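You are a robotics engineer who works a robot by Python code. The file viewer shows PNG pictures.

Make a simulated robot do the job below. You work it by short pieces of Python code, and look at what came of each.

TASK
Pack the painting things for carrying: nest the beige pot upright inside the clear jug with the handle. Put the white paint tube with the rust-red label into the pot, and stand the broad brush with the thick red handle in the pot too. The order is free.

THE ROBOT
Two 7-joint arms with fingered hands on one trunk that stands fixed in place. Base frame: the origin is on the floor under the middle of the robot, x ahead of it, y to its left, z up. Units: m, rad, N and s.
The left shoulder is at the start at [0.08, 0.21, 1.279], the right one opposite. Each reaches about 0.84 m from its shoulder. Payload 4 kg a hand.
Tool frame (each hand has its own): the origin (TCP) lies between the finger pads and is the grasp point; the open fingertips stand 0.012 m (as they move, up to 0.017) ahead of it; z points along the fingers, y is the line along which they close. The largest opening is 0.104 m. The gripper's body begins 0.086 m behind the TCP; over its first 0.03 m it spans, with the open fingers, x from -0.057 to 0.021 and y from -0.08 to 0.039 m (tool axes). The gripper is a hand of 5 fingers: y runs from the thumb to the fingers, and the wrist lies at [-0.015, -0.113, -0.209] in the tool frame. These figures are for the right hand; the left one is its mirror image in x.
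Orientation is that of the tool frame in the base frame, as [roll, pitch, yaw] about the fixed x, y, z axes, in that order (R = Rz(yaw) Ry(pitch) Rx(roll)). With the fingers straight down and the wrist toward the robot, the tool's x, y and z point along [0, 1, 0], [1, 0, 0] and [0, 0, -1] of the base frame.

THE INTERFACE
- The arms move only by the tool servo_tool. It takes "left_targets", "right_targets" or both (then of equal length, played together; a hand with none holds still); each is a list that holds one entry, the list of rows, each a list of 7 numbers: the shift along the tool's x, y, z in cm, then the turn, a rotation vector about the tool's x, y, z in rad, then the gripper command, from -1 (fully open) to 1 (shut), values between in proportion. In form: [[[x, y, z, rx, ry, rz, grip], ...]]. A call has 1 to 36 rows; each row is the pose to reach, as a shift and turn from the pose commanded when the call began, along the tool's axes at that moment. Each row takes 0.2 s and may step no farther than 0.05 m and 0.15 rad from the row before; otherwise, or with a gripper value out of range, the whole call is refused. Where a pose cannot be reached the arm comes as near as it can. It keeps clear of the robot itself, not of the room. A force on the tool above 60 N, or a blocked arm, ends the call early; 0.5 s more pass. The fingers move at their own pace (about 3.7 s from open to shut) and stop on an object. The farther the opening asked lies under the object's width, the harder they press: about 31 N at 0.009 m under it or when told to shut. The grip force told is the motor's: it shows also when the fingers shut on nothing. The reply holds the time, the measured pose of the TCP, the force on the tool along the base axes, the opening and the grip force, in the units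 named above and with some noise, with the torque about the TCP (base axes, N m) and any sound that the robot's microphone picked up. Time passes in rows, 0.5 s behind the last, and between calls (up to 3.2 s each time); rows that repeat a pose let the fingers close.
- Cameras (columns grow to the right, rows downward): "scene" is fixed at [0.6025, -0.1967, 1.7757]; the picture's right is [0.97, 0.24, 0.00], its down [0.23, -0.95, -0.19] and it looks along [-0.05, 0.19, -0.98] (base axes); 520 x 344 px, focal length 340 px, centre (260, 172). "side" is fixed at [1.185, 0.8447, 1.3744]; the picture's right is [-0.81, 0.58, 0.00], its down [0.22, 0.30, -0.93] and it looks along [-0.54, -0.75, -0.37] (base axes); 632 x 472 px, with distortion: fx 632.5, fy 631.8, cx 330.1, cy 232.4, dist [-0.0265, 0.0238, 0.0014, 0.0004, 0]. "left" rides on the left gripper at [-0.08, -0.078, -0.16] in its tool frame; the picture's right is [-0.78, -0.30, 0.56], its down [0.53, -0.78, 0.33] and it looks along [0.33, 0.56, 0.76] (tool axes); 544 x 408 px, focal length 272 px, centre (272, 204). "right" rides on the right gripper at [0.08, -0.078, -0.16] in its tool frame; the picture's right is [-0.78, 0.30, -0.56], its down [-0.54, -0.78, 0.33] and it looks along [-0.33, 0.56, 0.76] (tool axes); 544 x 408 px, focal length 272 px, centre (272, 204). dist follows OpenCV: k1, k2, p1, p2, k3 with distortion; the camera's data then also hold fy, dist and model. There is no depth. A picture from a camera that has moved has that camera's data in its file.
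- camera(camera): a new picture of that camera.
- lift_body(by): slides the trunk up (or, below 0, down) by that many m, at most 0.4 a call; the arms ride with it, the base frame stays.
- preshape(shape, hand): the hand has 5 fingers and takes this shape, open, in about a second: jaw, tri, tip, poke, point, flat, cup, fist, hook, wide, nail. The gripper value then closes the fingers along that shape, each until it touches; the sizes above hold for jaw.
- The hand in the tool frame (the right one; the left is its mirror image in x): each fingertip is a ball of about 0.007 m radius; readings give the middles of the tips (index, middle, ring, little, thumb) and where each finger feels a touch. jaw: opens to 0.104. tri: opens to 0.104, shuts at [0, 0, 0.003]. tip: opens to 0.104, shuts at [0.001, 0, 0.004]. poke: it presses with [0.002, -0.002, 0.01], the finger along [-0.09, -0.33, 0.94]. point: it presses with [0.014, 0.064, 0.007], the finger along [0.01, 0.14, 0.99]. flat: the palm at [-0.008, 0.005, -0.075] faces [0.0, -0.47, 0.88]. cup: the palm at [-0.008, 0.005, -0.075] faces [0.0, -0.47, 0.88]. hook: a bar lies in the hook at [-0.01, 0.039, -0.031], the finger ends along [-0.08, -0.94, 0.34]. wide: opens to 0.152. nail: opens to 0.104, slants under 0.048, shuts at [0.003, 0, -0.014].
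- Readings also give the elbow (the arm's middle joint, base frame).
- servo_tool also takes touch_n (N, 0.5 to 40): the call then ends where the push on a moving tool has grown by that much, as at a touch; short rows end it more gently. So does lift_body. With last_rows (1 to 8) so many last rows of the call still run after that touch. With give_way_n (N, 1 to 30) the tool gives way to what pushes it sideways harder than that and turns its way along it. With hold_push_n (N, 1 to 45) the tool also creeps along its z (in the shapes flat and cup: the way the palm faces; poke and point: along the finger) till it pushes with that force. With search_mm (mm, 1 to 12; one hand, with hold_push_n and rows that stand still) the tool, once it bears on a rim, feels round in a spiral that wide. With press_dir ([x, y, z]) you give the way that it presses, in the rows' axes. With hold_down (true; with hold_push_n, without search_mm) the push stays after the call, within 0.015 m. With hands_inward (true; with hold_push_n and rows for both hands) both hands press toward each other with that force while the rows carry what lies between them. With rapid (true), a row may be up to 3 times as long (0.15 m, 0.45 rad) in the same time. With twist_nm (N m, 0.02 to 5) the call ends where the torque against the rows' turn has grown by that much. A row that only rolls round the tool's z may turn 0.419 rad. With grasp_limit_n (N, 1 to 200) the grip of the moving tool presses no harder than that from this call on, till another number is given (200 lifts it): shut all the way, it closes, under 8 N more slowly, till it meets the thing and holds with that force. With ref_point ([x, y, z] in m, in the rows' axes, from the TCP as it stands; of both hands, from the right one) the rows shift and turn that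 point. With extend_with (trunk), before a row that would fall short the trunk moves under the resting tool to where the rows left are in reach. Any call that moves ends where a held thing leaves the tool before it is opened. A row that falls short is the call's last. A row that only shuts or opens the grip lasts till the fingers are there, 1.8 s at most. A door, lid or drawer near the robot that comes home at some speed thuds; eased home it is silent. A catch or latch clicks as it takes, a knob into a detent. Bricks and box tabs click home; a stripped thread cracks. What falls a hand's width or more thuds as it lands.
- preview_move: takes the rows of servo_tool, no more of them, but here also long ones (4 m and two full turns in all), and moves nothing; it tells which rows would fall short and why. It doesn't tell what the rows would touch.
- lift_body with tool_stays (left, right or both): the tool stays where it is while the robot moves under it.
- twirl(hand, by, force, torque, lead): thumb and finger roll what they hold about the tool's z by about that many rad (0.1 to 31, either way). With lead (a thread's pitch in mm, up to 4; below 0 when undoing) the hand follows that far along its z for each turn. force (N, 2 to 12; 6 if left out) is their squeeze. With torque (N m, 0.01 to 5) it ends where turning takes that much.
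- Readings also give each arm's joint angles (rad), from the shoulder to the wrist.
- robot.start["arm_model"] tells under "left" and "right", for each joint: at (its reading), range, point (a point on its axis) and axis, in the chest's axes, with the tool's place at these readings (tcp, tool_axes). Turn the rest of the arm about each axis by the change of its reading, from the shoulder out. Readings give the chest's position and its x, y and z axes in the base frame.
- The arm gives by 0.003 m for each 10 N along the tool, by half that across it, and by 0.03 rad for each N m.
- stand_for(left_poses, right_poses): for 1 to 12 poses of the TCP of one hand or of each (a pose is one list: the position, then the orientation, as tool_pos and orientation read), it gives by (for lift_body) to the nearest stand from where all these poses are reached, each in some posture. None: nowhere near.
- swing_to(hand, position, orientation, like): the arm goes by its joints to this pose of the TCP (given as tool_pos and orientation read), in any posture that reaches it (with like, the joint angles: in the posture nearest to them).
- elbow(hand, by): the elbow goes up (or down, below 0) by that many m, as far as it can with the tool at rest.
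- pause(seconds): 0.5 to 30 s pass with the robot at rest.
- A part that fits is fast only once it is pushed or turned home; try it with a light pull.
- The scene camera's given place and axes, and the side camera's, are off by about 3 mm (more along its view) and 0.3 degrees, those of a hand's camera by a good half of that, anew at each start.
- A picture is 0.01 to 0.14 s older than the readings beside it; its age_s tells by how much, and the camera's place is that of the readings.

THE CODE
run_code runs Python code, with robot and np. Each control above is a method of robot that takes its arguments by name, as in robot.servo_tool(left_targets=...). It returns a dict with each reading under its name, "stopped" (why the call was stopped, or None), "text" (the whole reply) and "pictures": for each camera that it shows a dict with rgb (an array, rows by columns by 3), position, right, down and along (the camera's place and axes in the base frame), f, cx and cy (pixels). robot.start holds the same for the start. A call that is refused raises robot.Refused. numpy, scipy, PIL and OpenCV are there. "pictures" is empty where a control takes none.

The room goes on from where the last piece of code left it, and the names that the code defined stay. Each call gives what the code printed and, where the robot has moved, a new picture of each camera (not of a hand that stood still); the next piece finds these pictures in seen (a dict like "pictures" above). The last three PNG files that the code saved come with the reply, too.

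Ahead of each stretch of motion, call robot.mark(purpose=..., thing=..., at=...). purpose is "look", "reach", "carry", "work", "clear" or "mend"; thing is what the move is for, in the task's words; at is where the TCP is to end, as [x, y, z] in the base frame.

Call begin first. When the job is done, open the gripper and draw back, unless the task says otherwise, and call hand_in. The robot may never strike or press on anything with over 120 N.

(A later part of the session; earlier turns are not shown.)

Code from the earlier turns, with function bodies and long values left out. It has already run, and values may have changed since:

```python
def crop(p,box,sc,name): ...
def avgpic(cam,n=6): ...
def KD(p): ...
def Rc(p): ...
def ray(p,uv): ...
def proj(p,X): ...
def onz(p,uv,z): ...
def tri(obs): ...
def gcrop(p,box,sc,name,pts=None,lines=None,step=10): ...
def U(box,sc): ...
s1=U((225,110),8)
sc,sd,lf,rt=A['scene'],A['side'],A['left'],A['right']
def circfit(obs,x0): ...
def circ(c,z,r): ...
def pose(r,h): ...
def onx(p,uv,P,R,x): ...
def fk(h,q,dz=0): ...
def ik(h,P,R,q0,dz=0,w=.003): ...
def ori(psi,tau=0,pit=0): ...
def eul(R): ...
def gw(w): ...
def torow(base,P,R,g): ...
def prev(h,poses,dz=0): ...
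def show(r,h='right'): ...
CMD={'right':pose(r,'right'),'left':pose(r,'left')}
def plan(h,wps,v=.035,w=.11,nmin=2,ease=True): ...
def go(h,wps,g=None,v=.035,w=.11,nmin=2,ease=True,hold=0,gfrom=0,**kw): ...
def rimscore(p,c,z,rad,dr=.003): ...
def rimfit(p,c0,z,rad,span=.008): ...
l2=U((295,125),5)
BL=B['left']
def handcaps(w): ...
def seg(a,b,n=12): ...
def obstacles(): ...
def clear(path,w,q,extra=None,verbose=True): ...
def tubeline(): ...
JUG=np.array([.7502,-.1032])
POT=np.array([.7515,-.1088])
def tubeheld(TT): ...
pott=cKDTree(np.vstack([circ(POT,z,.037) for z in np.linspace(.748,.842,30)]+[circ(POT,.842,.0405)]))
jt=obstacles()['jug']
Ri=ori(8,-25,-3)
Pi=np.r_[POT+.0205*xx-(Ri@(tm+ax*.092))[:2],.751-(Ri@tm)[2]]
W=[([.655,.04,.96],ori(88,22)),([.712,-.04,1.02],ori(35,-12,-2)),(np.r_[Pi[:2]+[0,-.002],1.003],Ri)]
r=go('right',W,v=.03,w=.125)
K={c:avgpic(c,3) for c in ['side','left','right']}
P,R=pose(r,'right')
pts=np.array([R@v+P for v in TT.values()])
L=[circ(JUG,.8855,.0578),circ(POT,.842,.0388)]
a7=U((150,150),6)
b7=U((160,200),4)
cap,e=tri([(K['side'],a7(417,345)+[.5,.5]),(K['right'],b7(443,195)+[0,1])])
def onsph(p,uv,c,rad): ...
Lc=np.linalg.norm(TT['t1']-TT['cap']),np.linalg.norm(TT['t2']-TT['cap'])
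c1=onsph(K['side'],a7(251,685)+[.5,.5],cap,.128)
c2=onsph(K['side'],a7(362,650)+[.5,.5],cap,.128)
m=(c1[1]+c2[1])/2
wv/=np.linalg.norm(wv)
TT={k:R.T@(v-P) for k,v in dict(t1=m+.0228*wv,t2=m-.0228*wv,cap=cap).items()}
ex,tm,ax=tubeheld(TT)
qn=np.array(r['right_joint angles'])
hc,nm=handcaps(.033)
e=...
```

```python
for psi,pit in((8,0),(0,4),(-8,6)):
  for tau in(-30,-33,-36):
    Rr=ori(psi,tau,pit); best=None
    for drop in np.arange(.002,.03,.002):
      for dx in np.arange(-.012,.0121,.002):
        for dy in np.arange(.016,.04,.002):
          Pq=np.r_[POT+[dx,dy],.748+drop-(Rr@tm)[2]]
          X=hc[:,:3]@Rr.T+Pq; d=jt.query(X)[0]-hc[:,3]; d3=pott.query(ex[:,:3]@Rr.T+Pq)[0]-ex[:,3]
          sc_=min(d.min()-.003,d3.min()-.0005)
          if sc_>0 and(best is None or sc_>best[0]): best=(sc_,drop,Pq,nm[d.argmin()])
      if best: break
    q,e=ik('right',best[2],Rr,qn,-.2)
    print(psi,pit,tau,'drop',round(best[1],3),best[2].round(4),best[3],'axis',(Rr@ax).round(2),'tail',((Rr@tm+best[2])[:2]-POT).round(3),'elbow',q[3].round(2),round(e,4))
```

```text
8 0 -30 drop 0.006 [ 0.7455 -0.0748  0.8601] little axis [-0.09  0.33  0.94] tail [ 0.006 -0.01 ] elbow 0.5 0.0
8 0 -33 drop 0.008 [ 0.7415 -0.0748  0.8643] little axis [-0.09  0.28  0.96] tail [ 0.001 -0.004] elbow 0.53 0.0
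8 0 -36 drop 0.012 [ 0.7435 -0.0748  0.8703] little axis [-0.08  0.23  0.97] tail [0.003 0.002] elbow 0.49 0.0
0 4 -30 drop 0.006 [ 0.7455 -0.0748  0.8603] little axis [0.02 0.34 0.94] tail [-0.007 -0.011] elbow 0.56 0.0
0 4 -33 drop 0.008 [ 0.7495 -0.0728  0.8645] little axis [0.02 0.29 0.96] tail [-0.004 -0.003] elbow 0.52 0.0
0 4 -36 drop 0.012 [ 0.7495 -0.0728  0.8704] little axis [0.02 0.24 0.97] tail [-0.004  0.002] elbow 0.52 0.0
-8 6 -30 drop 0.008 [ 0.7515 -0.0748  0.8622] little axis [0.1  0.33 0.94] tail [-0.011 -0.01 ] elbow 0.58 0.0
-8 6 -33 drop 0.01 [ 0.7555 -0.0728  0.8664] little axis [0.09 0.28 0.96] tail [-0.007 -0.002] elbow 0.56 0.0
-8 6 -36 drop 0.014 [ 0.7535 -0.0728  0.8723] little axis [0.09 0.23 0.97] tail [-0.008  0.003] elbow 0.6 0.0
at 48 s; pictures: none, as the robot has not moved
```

```python
Ri=ori(3,-34,2); Pi=np.array([.7472,-.074,.867])
robot.mark(purpose='carry',thing='white paint tube with the rust-red label',at=Pi.tolist())
r=go('right',[(np.r_[Pi[:2],.982],Ri)],v=.012,w=.07,ease=False)
K={c:avgpic(c,2) for c in ['side']}; P,R=pose(r,'right')
pts=np.array([R@v+P for v in TT.values()]); print(pts)
gcrop(K['side'],(150,150,300,310),6,'a.png',pts=pts,step=20)
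```

```text
t 49.5 stop None
  tool_pos [0.7484, -0.0765, 0.98]
  orientation [-3.105, -0.596, 1.609]
  wrist_force [-0.9, -0.4, 0.0]
  ft_torque [0.05, 0.04, -0.02]
  width 0.0072
  gripper_force 17.0
  fingertips [[0.0019, 0.003, 0.0024], [-0.0083, -0.0022, -0.0609], [-0.025, -0.0043, -0.066], [-0.0366, -0.0061, -0.0709], [-0.0006, -0.0059, 0.001]]
  joint angles [0.14, 1.471, -0.545, 0.532, 1.016, -1.216, 0.3]
  right_touch: [[0.0009, 0.011, -0.0173], [-0.0068, 0.0056, -0.0311], -, -, [0.0002, -0.0099, -0.0203]]
  right_elbow: [0.3721, -0.2606, 1.0317]
  right joints allow a turn about the tool's z of: [0.698, -0.524]
  chest position: [0.0037, 0.0001, 1.0787]
  rows 3 err mm [ 1.2 -2.5 -2. ]
[[ 0.77587925 -0.11014628  0.87062729]
 [ 0.73075467 -0.11670988  0.870853  ]
 [ 0.7490886  -0.07941512  0.99228608]]
at 50 s; pictures: scene, right, side, a.png
```

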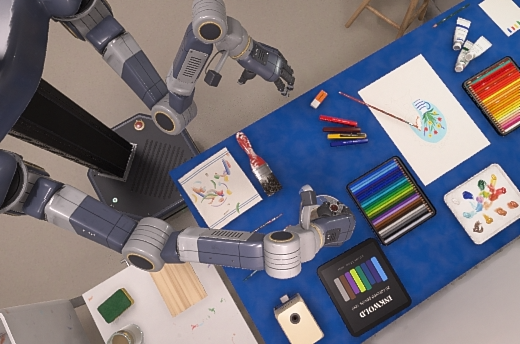

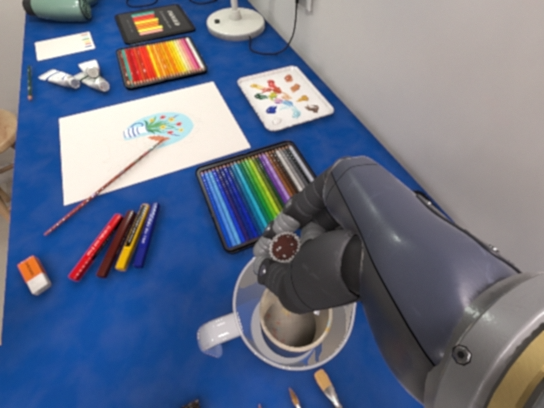

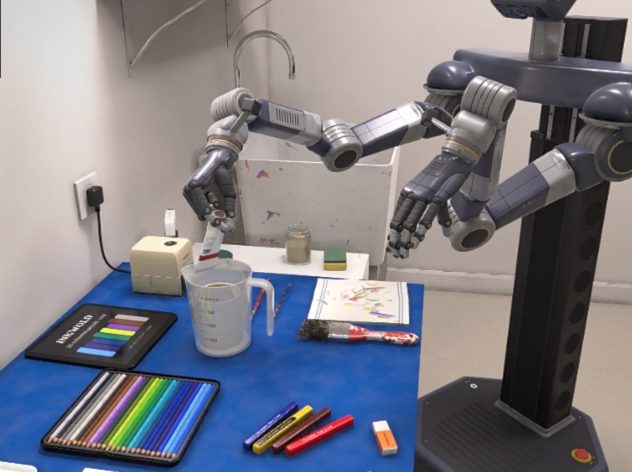

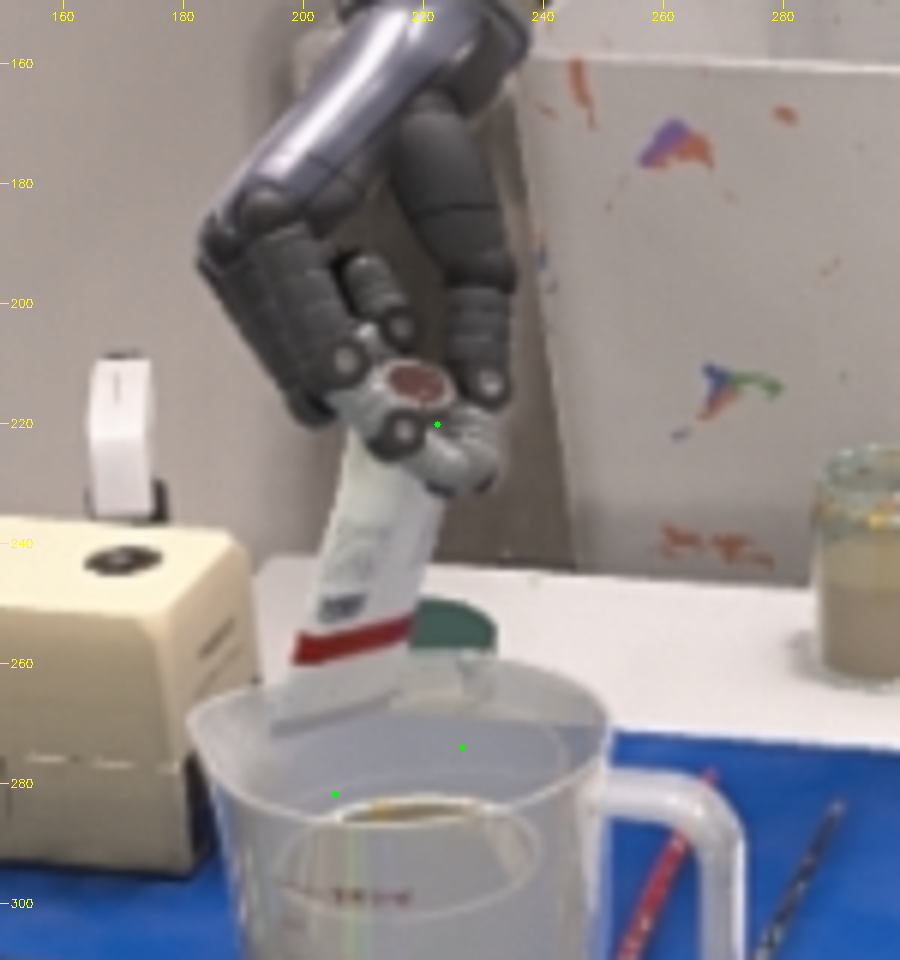

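```python
K={c:avgpic(c,4) for c in ['side','right','scene']}
gcrop(K['side'],(175,195,245,285),12,'a.png')
gcrop(K['right'],(220,200,370,380),6,'b.png',lines=L)
gcrop(K['scene'],(285,175,375,265),9,'c.png')
```

```text
at 50 s; pictures: a.png, b.png, c.png
```

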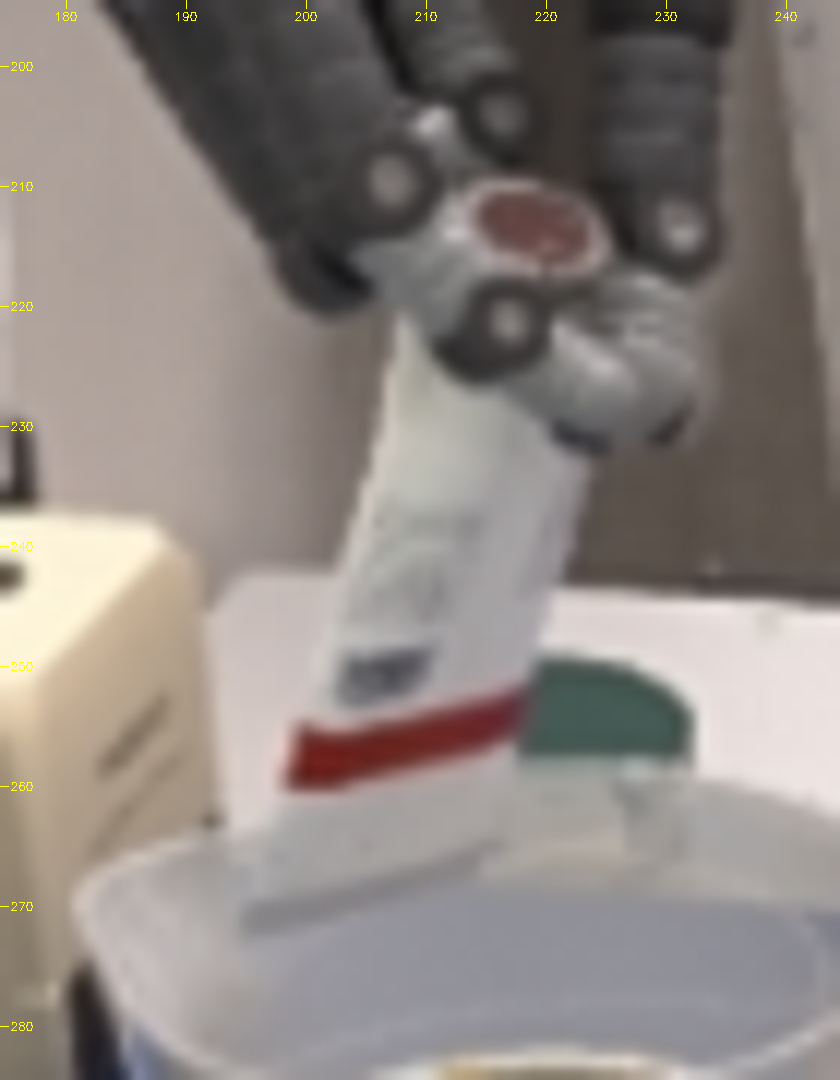

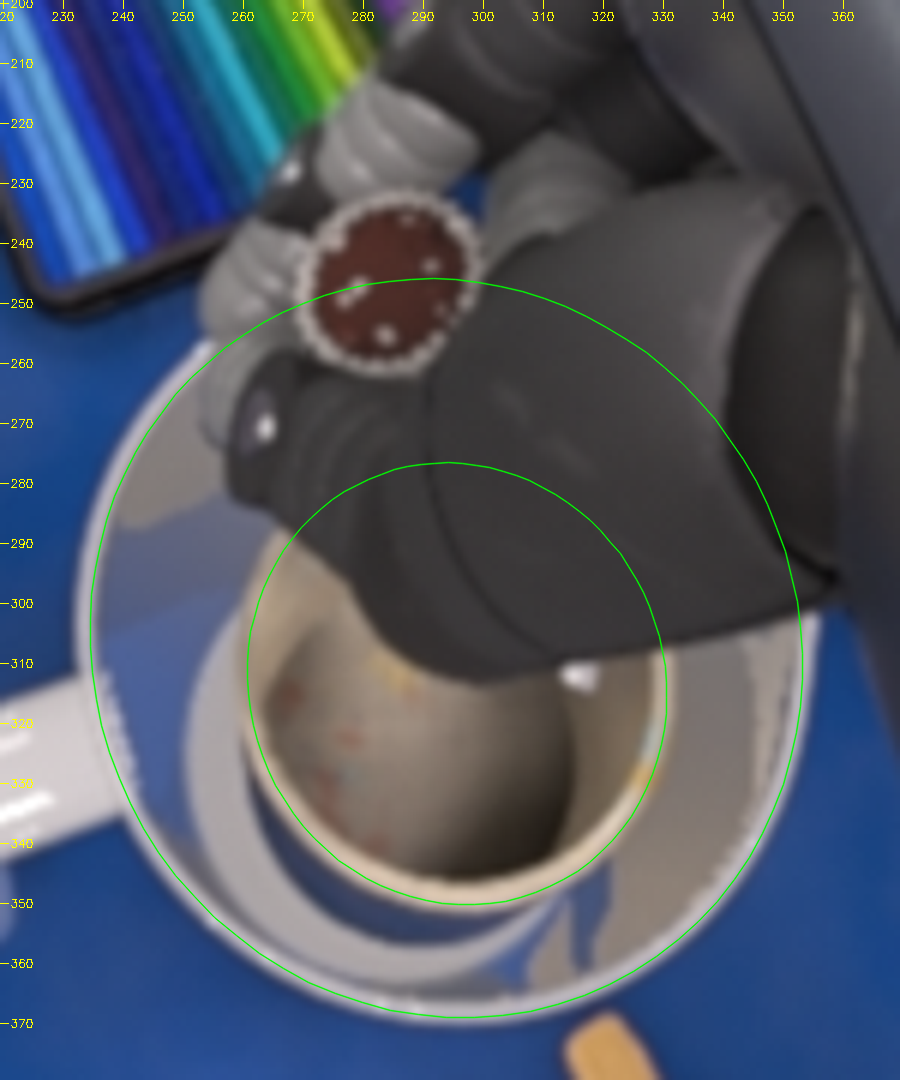

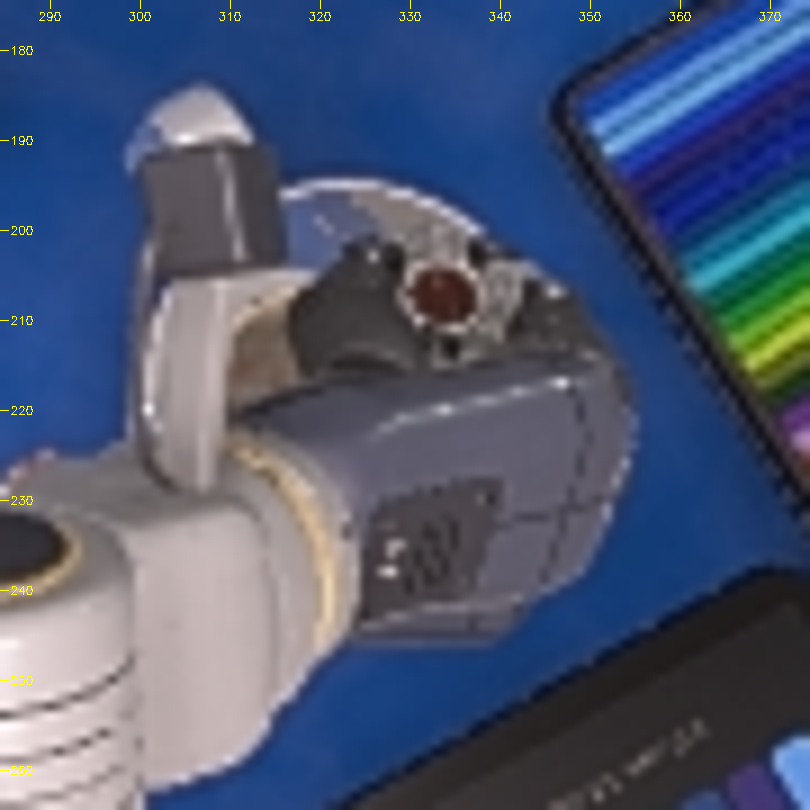

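```python
a8=U((175,195),12); b8=U((220,200),6); c8=U((285,175),9)
cap,e=tri([(K['side'],a8(533,226)+[.5,.5]),(K['right'],b8(389,283)+[0,1]),(K['scene'],c8(442,295))]); print(cap,e)
t2,e=tri([(K['side'],a8(488,862)+[.5,.5]),(K['right'],b8(595,693)+[0,1])]); print(t2,e,np.linalg.norm(t2-cap))
c1=onsph(K['side'],a8(241,939)+[.5,.5],cap,.128); c2=onsph(K['side'],a8(488,862)+[.5,.5],cap,.128); print(c1[1],c2[1],np.linalg.norm(c1[1]-t2))
t1=c1[1]; m=(t1+t2)/2; wv=(t1-t2)/np.linalg.norm(t1-t2)
TT={k:R.T@(v-P) for k,v in dict(t1=m+.0228*wv,t2=m-.0228*wv,cap=cap).items()}
ex,tm,ax=tubeheld(TT); print(TT,ax,np.degrees(np.arctan2(ax[0],-ax[2])))
for psi,pit in((3,2),(0,5)):
  for tau in(-28,-31,-34,-38):
    Rr=ori(psi,tau,pit); best=None
    for drop in np.arange(.002,.05,.002):
      for dx in np.arange(-.016,.0121,.002):
        for dy in np.arange(.026,.05,.002):
          Pq=np.r_[POT+[dx,dy],.748+drop-(Rr@tm)[2]]
          X=hc[:,:3]@Rr.T+Pq; d=np.minimum(jt.query(X)[0],pott.query(X)[0])-hc[:,3]; Y=ex[:,:3]@Rr.T+Pq; d3=pott.query(Y)[0]-ex[:,3]
          sc_=min(d.min()-.002,d3.min()-.0005,.036-np.linalg.norm(Y[:3,:2]-POT,axis=1).max())
          if sc_>0 and(best is None or sc_>best[0]): best=(sc_,drop,Pq,nm[d.argmin()])
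      if best: break
    q,e=ik('right',best[2],Rr,qn,-.2)
    print(psi,pit,tau,'drop',round(best[1],3),best[2].round(4),best[3],'axis',(Rr@ax).round(2),'tail',((Rr@tm+best[2])[:2]-POT).round(3),'elbow',q[3].round(2),round(e,4))
```

```text
[ 0.7488 -0.0877  1.001 ] [[0.6, 0.1], [0.6, -0.7], [0.1, 0.2]]
[ 0.745  -0.1301  0.8842] [[-0.0, -0.0], [-0.1, 0.1]] 0.12431588796288259
[ 0.7877 -0.1253  0.885 ] [ 0.7429 -0.1345  0.882 ] 0.04297638886644615
{'t1': array([-0.09483235,  0.04053482,  0.04898887]), 't2': array([-0.09808858, -0.00494622,  0.04947014]), 'cap': array([ 0.00251321, -0.00089402, -0.02365343])} [ 0.79608164 -0.15031698 -0.58622421] 53.63255015328039
3 2 -28 drop 0.044 [ 0.7395 -0.0728  0.8813] thumb axis [-0.14  0.42  0.9 ] tail [ 0.006 -0.025] elbow 0.62 0.0
3 2 -31 drop 0.016 [ 0.7435 -0.0708  0.8564] thumb axis [-0.14  0.37  0.92] tail [ 0.01  -0.018] elbow 0.57 0.0
3 2 -34 drop 0.014 [ 0.7475 -0.0668  0.8573] little axis [-0.13  0.33  0.94] tail [ 0.013 -0.01 ] elbow 0.52 0.0
3 2 -38 drop 0.018 [ 0.7475 -0.0668  0.8647] little axis [-0.13  0.26  0.96] tail [ 0.013 -0.003] elbow 0.52 0.0
0 5 -28 drop 0.016 [ 0.7495 -0.0668  0.854 ] index axis [-0.07  0.43  0.9 ] tail [ 0.008 -0.02 ] elbow 0.47 0.0
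0 5 -31 drop 0.012 [ 0.7495 -0.0668  0.8531] index axis [-0.07  0.38  0.92] tail [ 0.008 -0.015] elbow 0.48 0.0
0 5 -34 drop 0.016 [ 0.7495 -0.0668  0.8599] thumb axis [-0.07  0.33  0.94] tail [ 0.007 -0.01 ] elbow 0.48 0.0
0 5 -38 drop 0.018 [ 0.7475 -0.0668  0.8654] little axis [-0.07  0.27  0.96] tail [ 0.005 -0.004] elbow 0.51 0.0
at 50 s; pictures: none, as the robot has not moved
```

```python
Ri=ori(1,-35,4); Pi=np.array([.7475,-.0668,.860])
robot.mark(purpose='carry',thing='white paint tube with the rust-red label',at=Pi.tolist())
r=go('right',[([.7445,-.065,.95],Ri),([.746,-.066,.9],Ri),(Pi,Ri)],v=.005,w=.03,ease=False,touch_n=3)
K={c:avgpic(c,3) for c in ['side','right']}; P,R=pose(r,'right')
pts=np.array([R@v+P for v in TT.values()]); print(pts)
gcrop(K['side'],(150,200,300,365),6,'a.png',pts=pts,step=20)
gcrop(K['right'],(170,140,400,380),4,'b.png',step=20)
```

```text
t 55.1 stop None
  tool_pos [0.749, -0.0675, 0.857]
  orientation [-3.058, -0.612, 1.547]
  wrist_force [0.5, 0.5, -0.3]
  ft_torque [0.02, -0.02, 0.01]
  width 0.0046
  gripper_force 15.4
  fingertips [[0.0019, 0.003, 0.0024], [-0.0081, -0.0021, -0.0587], [-0.025, -0.0043, -0.066], [-0.0366, -0.0061, -0.0709], [-0.0013, -0.0074, 0.0016]]
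  joint angles [0.119, 1.257, -0.532, 0.527, 0.976, -1.045, 0.253]
  right_touch: [[0.0012, 0.0112, -0.0183], [-0.0057, 0.0057, -0.0318], -, -, [-0.0003, -0.01, -0.0187]]
  right_elbow: [0.3577, -0.2527, 0.9699]
  right joints allow a turn about the tool's z of: [0.698, -0.524]
  chest position: [0.0038, 0.0001, 1.0787]
  rows 25 err mm [ 1.5 -0.7 -3. ]
[[ 0.78415935 -0.11598015  0.75979068]
 [ 0.73870101 -0.11947086  0.76063564]
 [ 0.74980947 -0.07904993  0.87779769]]
at 55 s; pictures: scene, right, side, a.png, b.png
```

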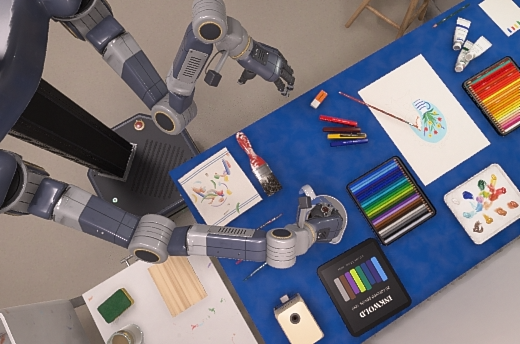

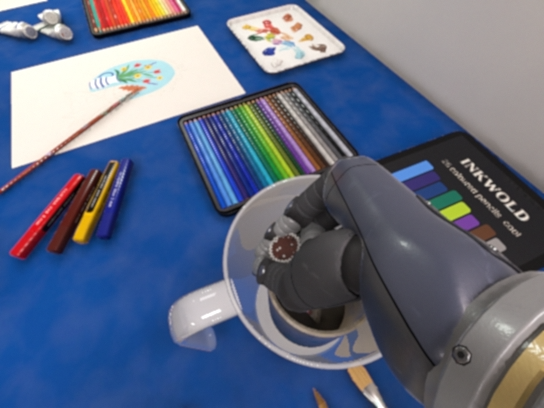

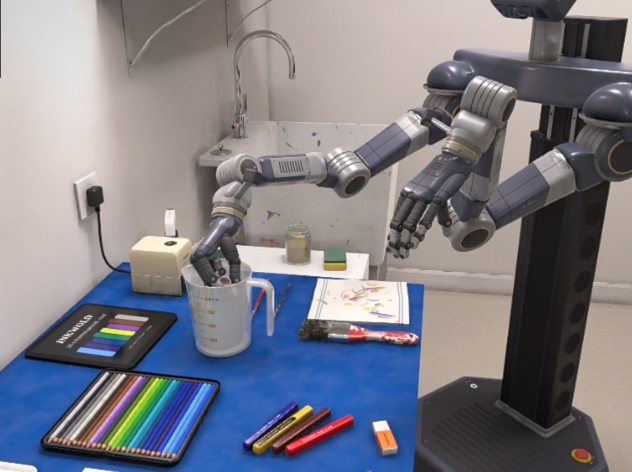

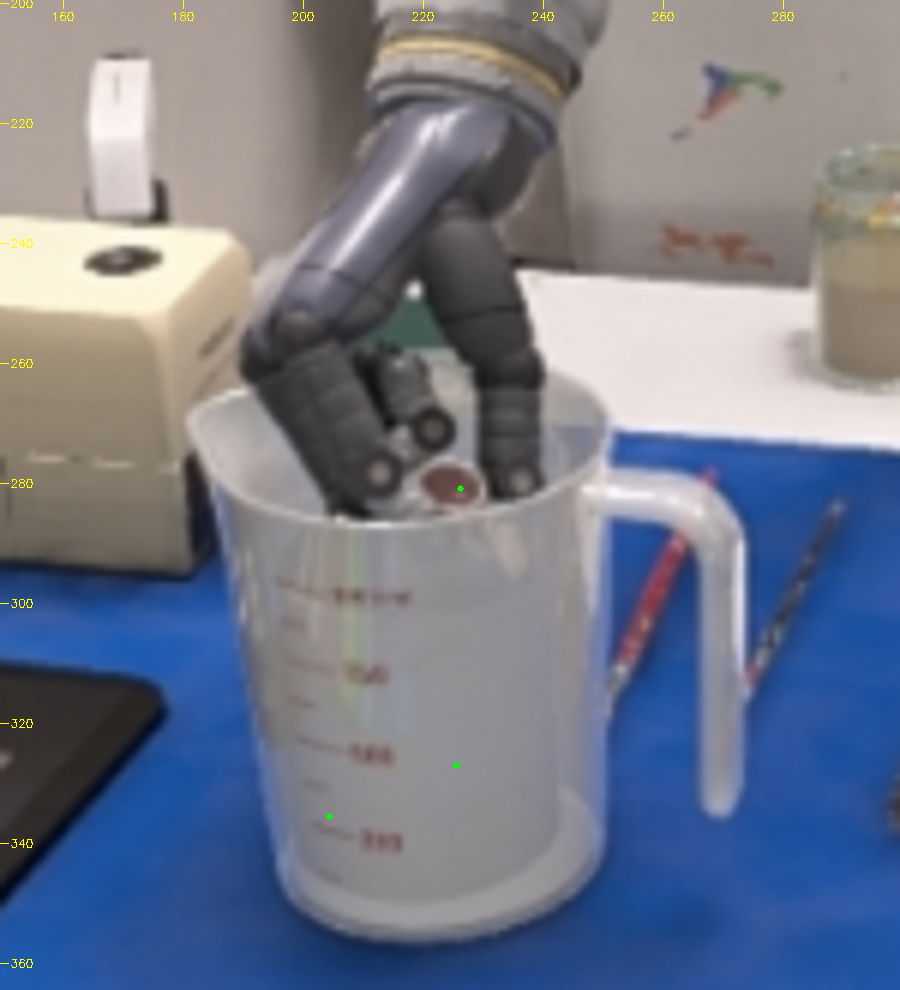

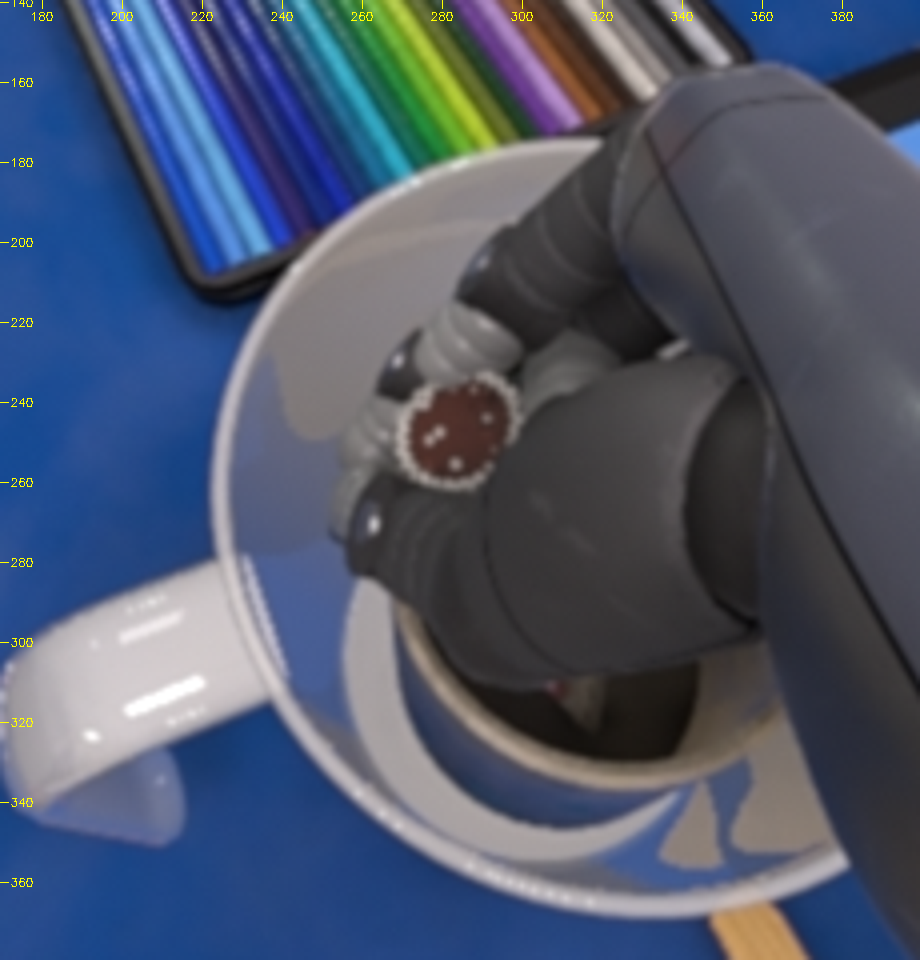

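```python
HE=np.array([.4537,.109]); bb=np.array([.714,-.70]); bb/=np.linalg.norm(bb); nb=np.array([-bb[1],bb[0]])
def bc(X): return round((X[:2]-HE)@bb,4),round((X[:2]-HE)@nb,4)
for nm_,pp in [('ferrule0',[(330,424),(218,484)]),('ferrule1',[(380,498),(268,560)]),('neck',[(240,345),(190,365)]),('handle',[(185,240),(118,280)]),('end',[(100,180)]),('bristle',[(461,625),(346,694)])]:
    print(nm_,[bc(onz(sc,s1(*a),.748)) for a in pp])
for nm_,pp in [('ferrule0',[(779,433),(1040,468)]),('ferrule1',[(813,300),(1066,315)]),('neck',[(800,620),(903,670)]),('handle',[(722,860),(890,870)]),('end',[(785,995)])]:
    print('L',nm_,[bc(onz(BL,l2(*a),.748)) for a in pp])
print('cloth',bc(np.array([.5804,-.078])),bc(np.array([.4287,.054])))
Rb=ori(45.6,-22); BG=np.r_[HE+.156*bb-.001*nb,.748]; Pb=BG-Rb@[0,-.0005,.0035]; print(Pb)
Pc=CMD['right'][0]
W=[(Pc+[0,-.002,.055],Ri),([.68,-.065,.935],ori(15,-31,3)),([.59,-.025,.87],ori(36,-25,1)),(Pb+[0,0,.035],Rb)]
q=clear(plan('right',W,v=.03,w=.11),.06,np.array(r['right_joint angles']))
clear([(Pb,Rb)],.065,q)
```

```text
ferrule0 [(np.float64(0.1312), np.float64(0.0244)), (np.float64(0.1285), np.float64(-0.0249))]
ferrule1 [(np.float64(0.1661), np.float64(0.0252)), (np.float64(0.164), np.float64(-0.0242))]
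neck [(np.float64(0.0859), np.float64(0.0113)), (np.float64(0.0824), np.float64(-0.0094))]
handle [(np.float64(0.0383), np.float64(0.0153)), (np.float64(0.0383), np.float64(-0.0155))]
end [(np.float64(-0.0005), np.float64(-0.0003))]
bristle [(np.float64(0.2243), np.float64(0.0251)), (np.float64(0.2236), np.float64(-0.0263))]
L ferrule0 [(np.float64(0.1316), np.float64(0.0233)), (np.float64(0.1328), np.float64(-0.0286))]
L ferrule1 [(np.float64(0.169), np.float64(0.023)), (np.float64(0.1716), np.float64(-0.0275))]
L neck [(np.float64(0.0849), np.float64(0.0099)), (np.float64(0.0786), np.float64(-0.0118))]
L handle [(np.float64(0.0233), np.float64(0.0141)), (np.float64(0.033), np.float64(-0.0173))]
L end [(np.float64(-0.0015), np.float64(-0.0036))]
cloth (np.float64(0.2214), np.float64(-0.0448)) (np.float64(0.0207), np.float64(-0.0568))
[ 0.56568188 -0.00148532  0.75124514]
0 [ 0.748 -0.067  0.872] [ 0.12  1.27 -0.54  0.55  0.97 -1.07  0.29] 0.000  jug -0.005(thumb) handle -0.000(thumb) table 0.120(index) left 0.214(fore)
1 [ 0.748 -0.068  0.894] [ 0.13  1.3  -0.54  0.56  0.97 -1.11  0.31] 0.000  jug -0.001(index) handle 0.008(thumb) table 0.141(index) left 0.217(fore)
2 [ 0.747 -0.069  0.915] [ 0.13  1.34 -0.54  0.56  0.97 -1.14  0.33] 0.000  jug 0.017(index) handle 0.029(thumb) table 0.163(index) left 0.220(fore)
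3 [ 0.729 -0.068  0.927] [ 0.16  1.32 -0.54  0.66  0.98 -1.21  0.31] 0.000  jug 0.030(index) handle 0.044(thumb) table 0.175(index) left 0.226(fore)
4 [ 0.695 -0.066  0.934] [ 0.2   1.28 -0.55  0.8   1.02 -1.32  0.25] 0.000  jug 0.035(index) handle 0.042(index) table 0.182(index) left 0.205(cam)
5 [ 0.668 -0.063  0.934] [ 0.23  1.24 -0.56  0.91  1.05 -1.39  0.2 ] 0.000  jug 0.037(index) handle 0.042(index) table 0.173(fore) left 0.187(cam)
6 [ 0.643 -0.055  0.923] [ 0.24  1.19 -0.57  1.    1.07 -1.43  0.16] 0.000  jug 0.044(index) handle 0.037(index) table 0.158(fore) left 0.169(cam)
7 [ 0.62  -0.044  0.906] [ 0.25  1.13 -0.6   1.08  1.08 -1.45  0.1 ] 0.000  jug 0.043(little) handle 0.037(index) table 0.142(fore) left 0.152(cam)
8 [ 0.6   -0.032  0.885] [ 0.25  1.07 -0.62  1.14  1.09 -1.45  0.05] 0.000  jug 0.046(little) handle 0.048(middle) table 0.127(fore) left 0.143(cam)
9 [ 0.587 -0.023  0.865] [ 0.25  1.02 -0.64  1.16  1.09 -1.43 -0.02] 0.000  jug 0.050(little) handle 0.047(ring) table 0.114(index) left 0.141(cam)
10 [ 0.577 -0.015  0.842] [ 0.25  0.98 -0.66  1.17  1.09 -1.41 -0.08] 0.000  jug 0.052(little) handle 0.048(ring) table 0.092(index) left 0.146(cam)
11 [ 0.57  -0.008  0.816] [ 0.24  0.93 -0.69  1.16  1.09 -1.38 -0.15] 0.000  jug 0.060(little) handle 0.048(ring) table 0.065(index) left 0.146(cam)
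12 [ 0.566 -0.004  0.796] [ 0.23  0.9  -0.7   1.15  1.09 -1.35 -0.2 ] 0.000  jug 0.066(little) handle 0.049(ring) table 0.046(index) left 0.141(cam)
13 [ 0.566 -0.001  0.786] [ 0.23  0.89 -0.7   1.13  1.09 -1.33 -0.23] 0.000  jug 0.068(little) handle 0.050(ring) table 0.036(index) left 0.140(cam)
0 [ 0.566 -0.001  0.751] [ 0.22  0.84 -0.71  1.08  1.08 -1.27 -0.3 ] 0.000  jug 0.070(little) handle 0.050(ring) table 0.001(index) left 0.141(cam)
at 55 s; pictures: none, as the robot has not moved
```

```python
robot.mark(purpose='clear',thing='white paint tube with the rust-red label',at=CMD['right'][0].tolist())
r=go('right',[CMD['right']],g=gw(.031),nmin=1,ease=False)
print('touch' in r['text'])
if r['stopped'] is None and r['right_width']>.024:
    W=[(Pc+[0,-.004,.058],Ri),([.68,-.065,.938],ori(15,-31,3)),([.59,-.025,.872],ori(36,-25,1)),(Pb+[0,0,.033],Rb)]
    robot.mark(purpose='reach',thing='broad brush with the thick red handle',at=W[-1][0].tolist())
    r=go('right',W,g=gw(.062),gfrom=4,v=.024,w=.11)
    K={c:avgpic(c,4) for c in ['side','right','scene']}; P,R=pose(r,'right'); tips=(np.array(r['right_fingertips'])@R.T+P)[[0,4]]
    def bx(s,n,z): return np.r_[HE+s*bb+n*nb,z]
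    LB=[np.array([bx(.131,-.026,z),bx(.167,-.026,z),bx(.167,.024,z),bx(.131,.024,z),bx(.131,-.026,z)]) for z in(.7395,.7555)]
    gcrop(K['right'],(130,150,370,380),4,'b.png',step=20,lines=LB,pts=tips)
    gcrop(K['side'],(270,250,430,370),7,'a.png',lines=LB,pts=tips)
    gcrop(K['scene'],(285,175,365,255),10,'c.png')
```

```text
t 57.2 stop None
  tool_pos [0.749, -0.0677, 0.8569]
  orientation [-3.055, -0.61, 1.543]
  wrist_force [0.5, -0.3, 0.4]
  ft_torque [0.01, -0.01, 0.05]
  width 0.0317
  gripper_force 0.0
  fingertips [[-0.0008, 0.022, 0.0042], [-0.0095, -0.0044, -0.0458], [-0.0253, -0.0068, -0.056], [-0.0356, -0.0089, -0.0621], [-0.0004, -0.0231, 0.0029]]
  joint angles [0.119, 1.257, -0.532, 0.527, 0.976, -1.045, 0.253]
  right_mean force: [-0.17, -0.38, 0.13]
  right_elbow: [0.3577, -0.2527, 0.9699]
  right joints allow a turn about the tool's z of: [0.698, -0.524]
  chest position: [0.0037, 0.0001, 1.0787]
  rows 1 err mm [ 1.5 -0.9 -3.1]
False
t 61.0 stop None
  tool_pos [0.5665, -0.0026, 0.7798]
  orientation [3.138, -0.385, 2.366]
  wrist_force [-0.5, -0.2, 0.1]
  ft_torque [-0.04, 0.03, -0.01]
  width 0.0604
  gripper_force 0.1
  fingertips [[-0.0004, 0.0371, 0.0046], [-0.009, -0.0038, -0.0478], [-0.0258, -0.0076, -0.055], [-0.0356, -0.0089, -0.0621], [0.0003, -0.0387, 0.0032]]
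  joint angles [0.244, 0.888, -0.731, 1.127, 1.101, -1.309, -0.239]
  right_elbow: [0.2964, -0.2751, 0.8768]
  right joints allow a turn about the tool's z of: [2.269, -1.047]
  chest position: [0.0034, -0.0001, 1.0786]
  rows 17 err mm [ 0.8 -1.1 -4.4]
at 61 s; pictures: scene, right, side, b.png, a.png, c.png
```

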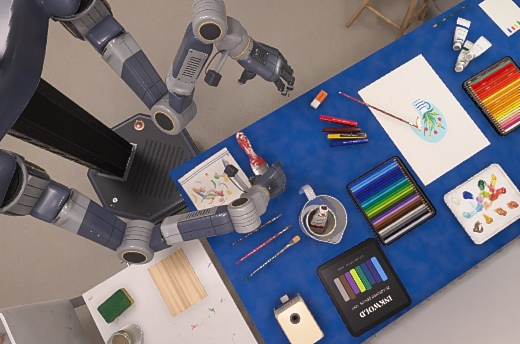

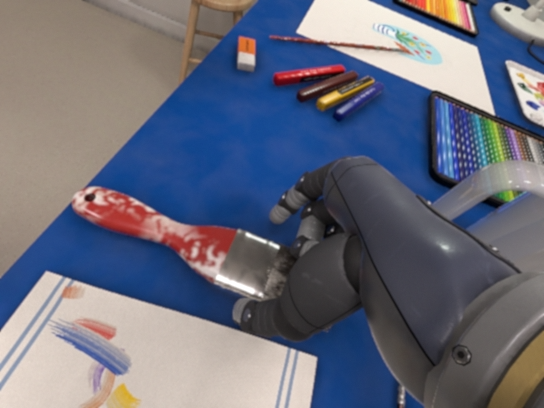

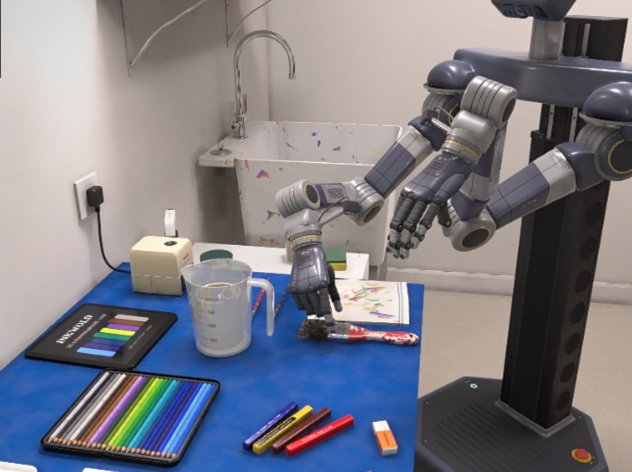

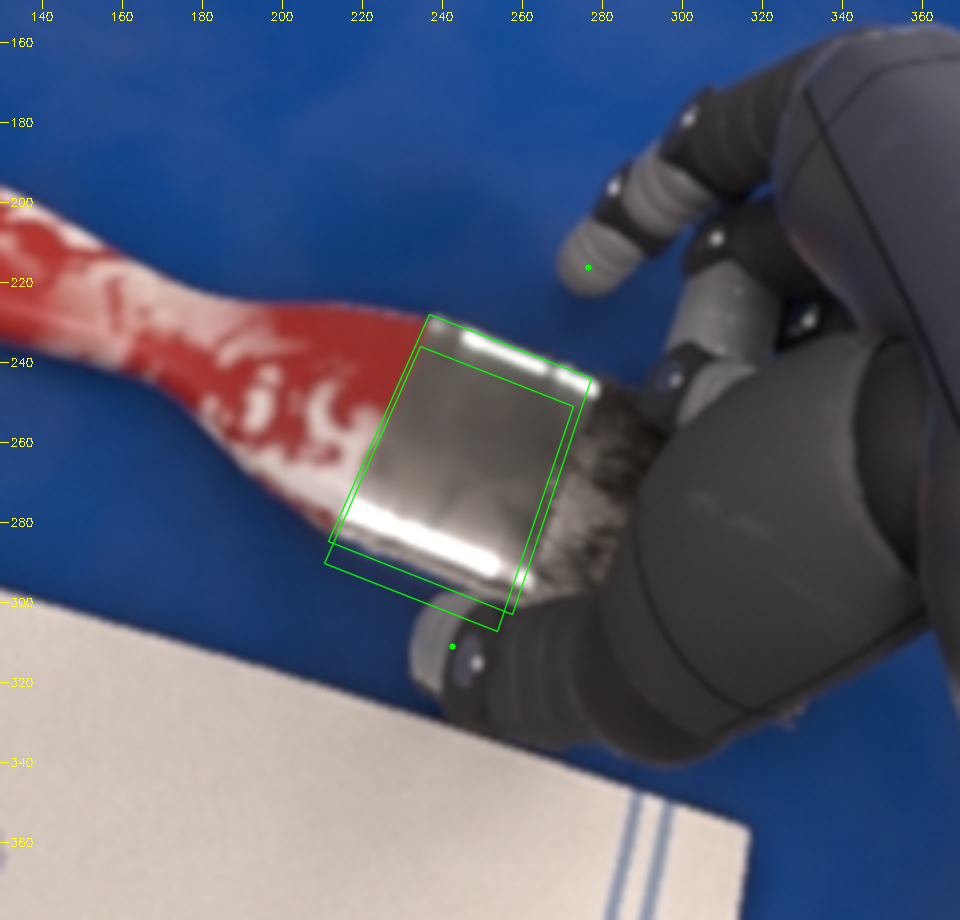

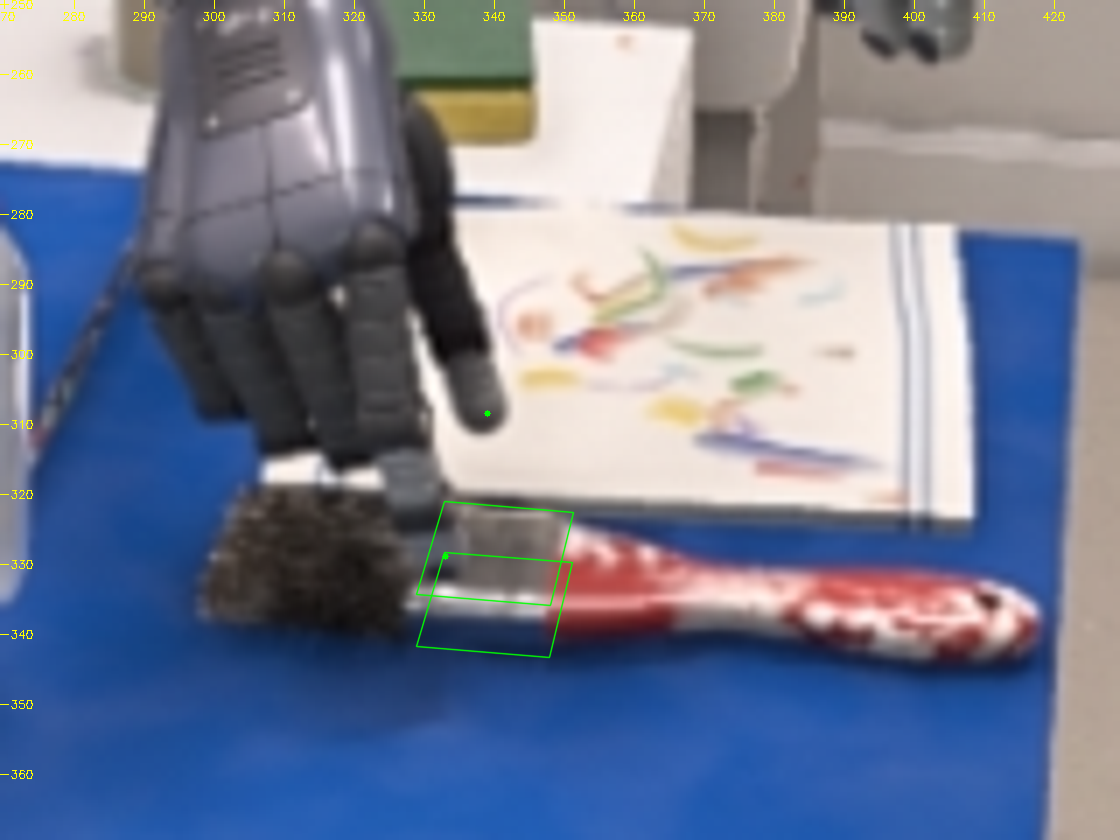

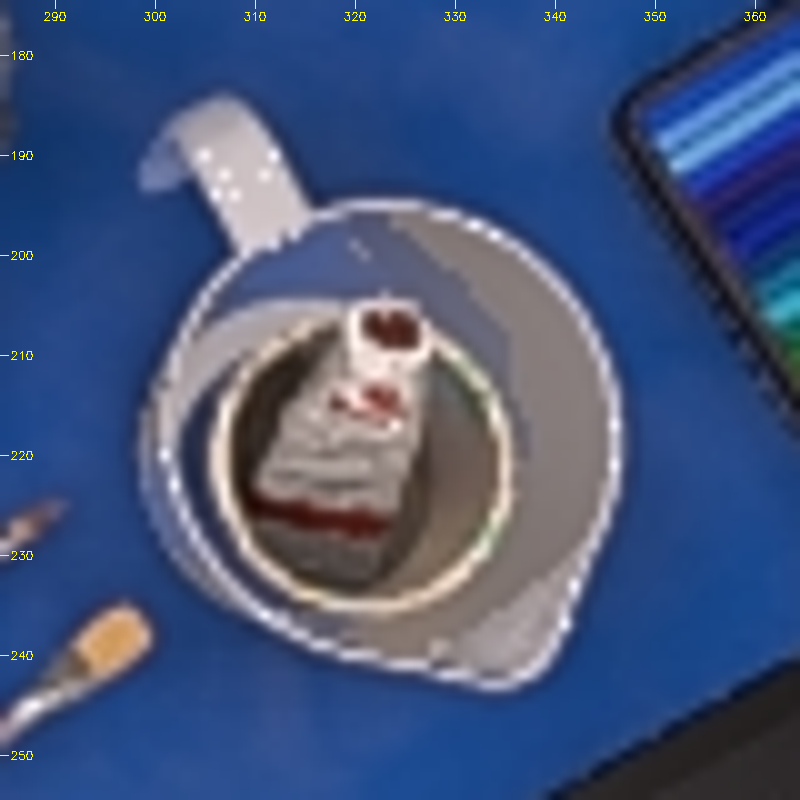

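```python
c9=U((285,175),10); Ks=K['scene']
print('pot',rimfit(Ks,POT,.842,.0388),'jug',rimfit(Ks,JUG,.8855,.058))
for n,a,z in [('cap',(390,330),.860),('shL',(320,385),.835),('shR',(425,400),.835),('mL',(278,430),.812),('mR',(415,455),.812),('bandL',(250,503),.781),('bandR',(393,525),.781),('tailR',(378,588),.749)]:
    print(n,(onz(Ks,c9(*a),z)[:2]-POT).round(4))
err=np.array([.0005,-.0009,-.0038])
BG=np.r_[HE+.156*bb+.0003*nb,.7473]; Pb=BG-Rb@[0,-.0008,.0038]
robot.mark(purpose='reach',thing='broad brush with the thick red handle',at=Pb.tolist())
r=go('right',[(Pb-err,Rb)],v=.005,ease=False,touch_n=3); print(Pb)
```

```text
pot (array([ 0.7515, -0.1093]), np.float64(28.1)) jug (array([ 0.7497, -0.1032]), np.float64(25.0))
cap [-0.0028  0.0343]
shL [-0.0145  0.0182]
shR [0.0144 0.021 ]
mL [-0.0202  0.0056]
mR [0.0187 0.0079]
bandL [-0.0195 -0.0138]
bandR [ 0.022  -0.0102]
tailR [ 0.0269 -0.0269]
t 63.0 stop stopped in row 6 (right hand): the force on the tool changed by as much as was asked; the commanded pose now lies on the row's line, as far along as the tool got
  tool_pos [0.5668, 0.0002, 0.7524]
  orientation [-3.141, -0.384, 2.365]
  wrist_force [0.0, 0.7, 1.4]
  ft_torque [-0.05, 0.03, 0.0]
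  width 0.0601
  gripper_force 0.1
  fingertips [[-0.0004, 0.0371, 0.0046], [-0.009, -0.0038, -0.0478], [-0.0258, -0.0076, -0.055], [-0.0356, -0.0089, -0.0621], [0.0003, -0.0387, 0.0032]]
  joint angles [0.23, 0.852, -0.733, 1.082, 1.091, -1.258, -0.29]
  right_touch: [-, -, -, -, [-0.0061, -0.0419, 0.0109]]
  right_elbow: [0.2865, -0.2716, 0.8663]
  right joints allow a turn about the tool's z of: [2.269, -0.873]
  chest position: [0.0033, -0.0001, 1.0786]
  stopped in row 6 (right hand): the force on the tool changed by as much as was asked; the commanded pose now lies on the row's line, as far along as the tool got
  rows 6 err mm [ 0.4 -0.3 -2.2]
[ 5.66882170e-01 -4.21314411e-04  7.50823299e-01]
at 63 s; pictures: scene, right, side
```

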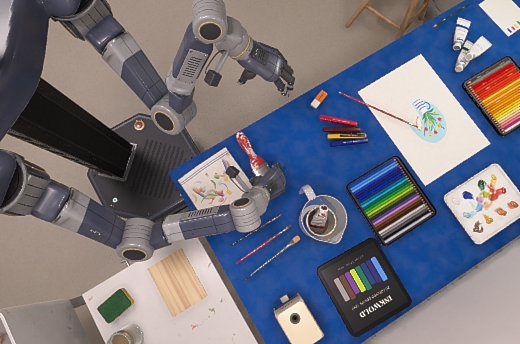

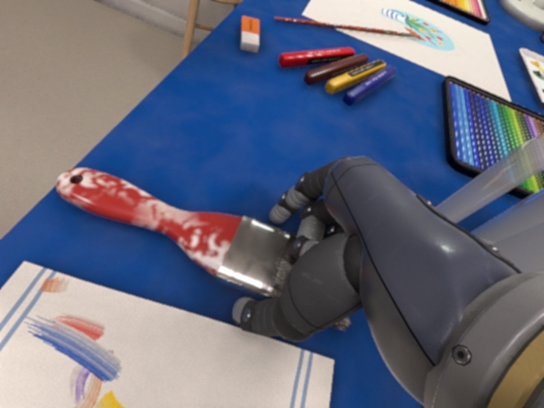

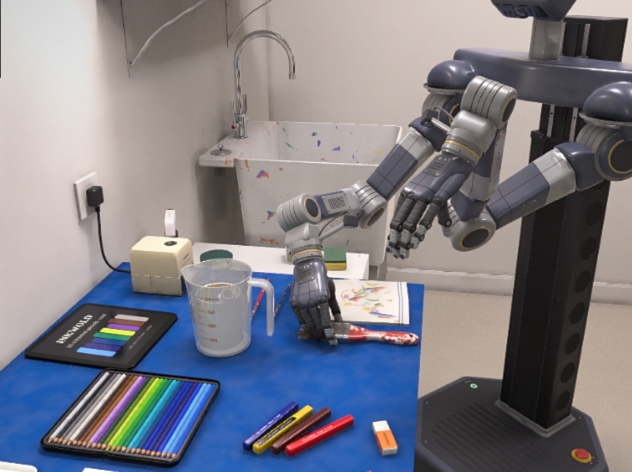

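```python
r=go('right',[CMD['right']],g=1,nmin=1,ease=False,grasp_limit_n=16)
P,R=pose(r,'right'); PG,RG=P,R
KB=avgpic('right',3)
if .038<r['right_width']<.055:
    P1=CMD['right'][0]+[0,0,.05]
    robot.mark(purpose='carry',thing='broad brush with the thick red handle',at=P1.tolist())
    r=go('right',[(P1,CMD['right'][1])],v=.015,ease=False)
K={c:avgpic(c,3) for c in ['side','right']}
gcrop(KB,(40,150,340,350),4,'c.png',step=20)
gcrop(K['right'],(40,150,340,350),4,'b.png',step=20)
gcrop(K['side'],(270,240,430,360),7,'a.png')
```

```text
t 64.5 stop None
  tool_pos [0.5668, -0.0002, 0.7522]
  orientation [3.14, -0.385, 2.365]
  wrist_force [0.0, 0.5, 1.4]
  ft_torque [-0.01, 0.02, 0.03]
  width 0.0434
  gripper_force 15.6
  fingertips [[-0.0001, 0.0265, 0.0042], [-0.009, -0.0044, -0.0517], [-0.0257, -0.0074, -0.0598], [-0.0369, -0.007, -0.0662], [0.0008, -0.0322, 0.003]]
  joint angles [0.23, 0.852, -0.733, 1.08, 1.091, -1.258, -0.29]
  right_mean force: [-0.14, -0.26, 1.95]
  right_touch: [[0.0003, 0.0243, 0.0049], -, -, -, [0.0002, -0.0279, 0.0046]]
  right_elbow: [0.2903, -0.2692, 0.8706]
  right joints allow a turn about the tool's z of: [2.269, -0.873]
  chest position: [0.0032, -0.0001, 1.0786]
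  rows 1 err mm [ 0.  -0.4 -0.2]
t 65.8 stop None
  tool_pos [0.5661, -0.0001, 0.8016]
  orientation [3.137, -0.385, 2.375]
  wrist_force [-1.1, -0.4, -1.1]
  ft_torque [-0.01, -0.01, 0.03]
  width 0.0426
  gripper_force 16.0
  fingertips [[-0.0002, 0.0285, 0.0041], [-0.0085, -0.0018, -0.0593], [-0.0252, -0.0048, -0.0655], [-0.0377, -0.0061, -0.0715], [0.0008, -0.0322, 0.003]]
  joint angles [0.232, 0.92, -0.707, 1.143, 1.101, -1.353, -0.213]
  right_touch: [[0.0, 0.0245, 0.0041], -, -, -, [-0.0001, -0.0271, 0.0026]]
  right_elbow: [0.3026, -0.2731, 0.887]
  right joints allow a turn about the tool's z of: [2.269, -1.047]
  chest position: [0.0034, -0.0001, 1.0786]
  rows 4 err mm [-0.7 -0.3 -0.8]
at 66 s; pictures: scene, right, side, c.png, b.png, a.png
```

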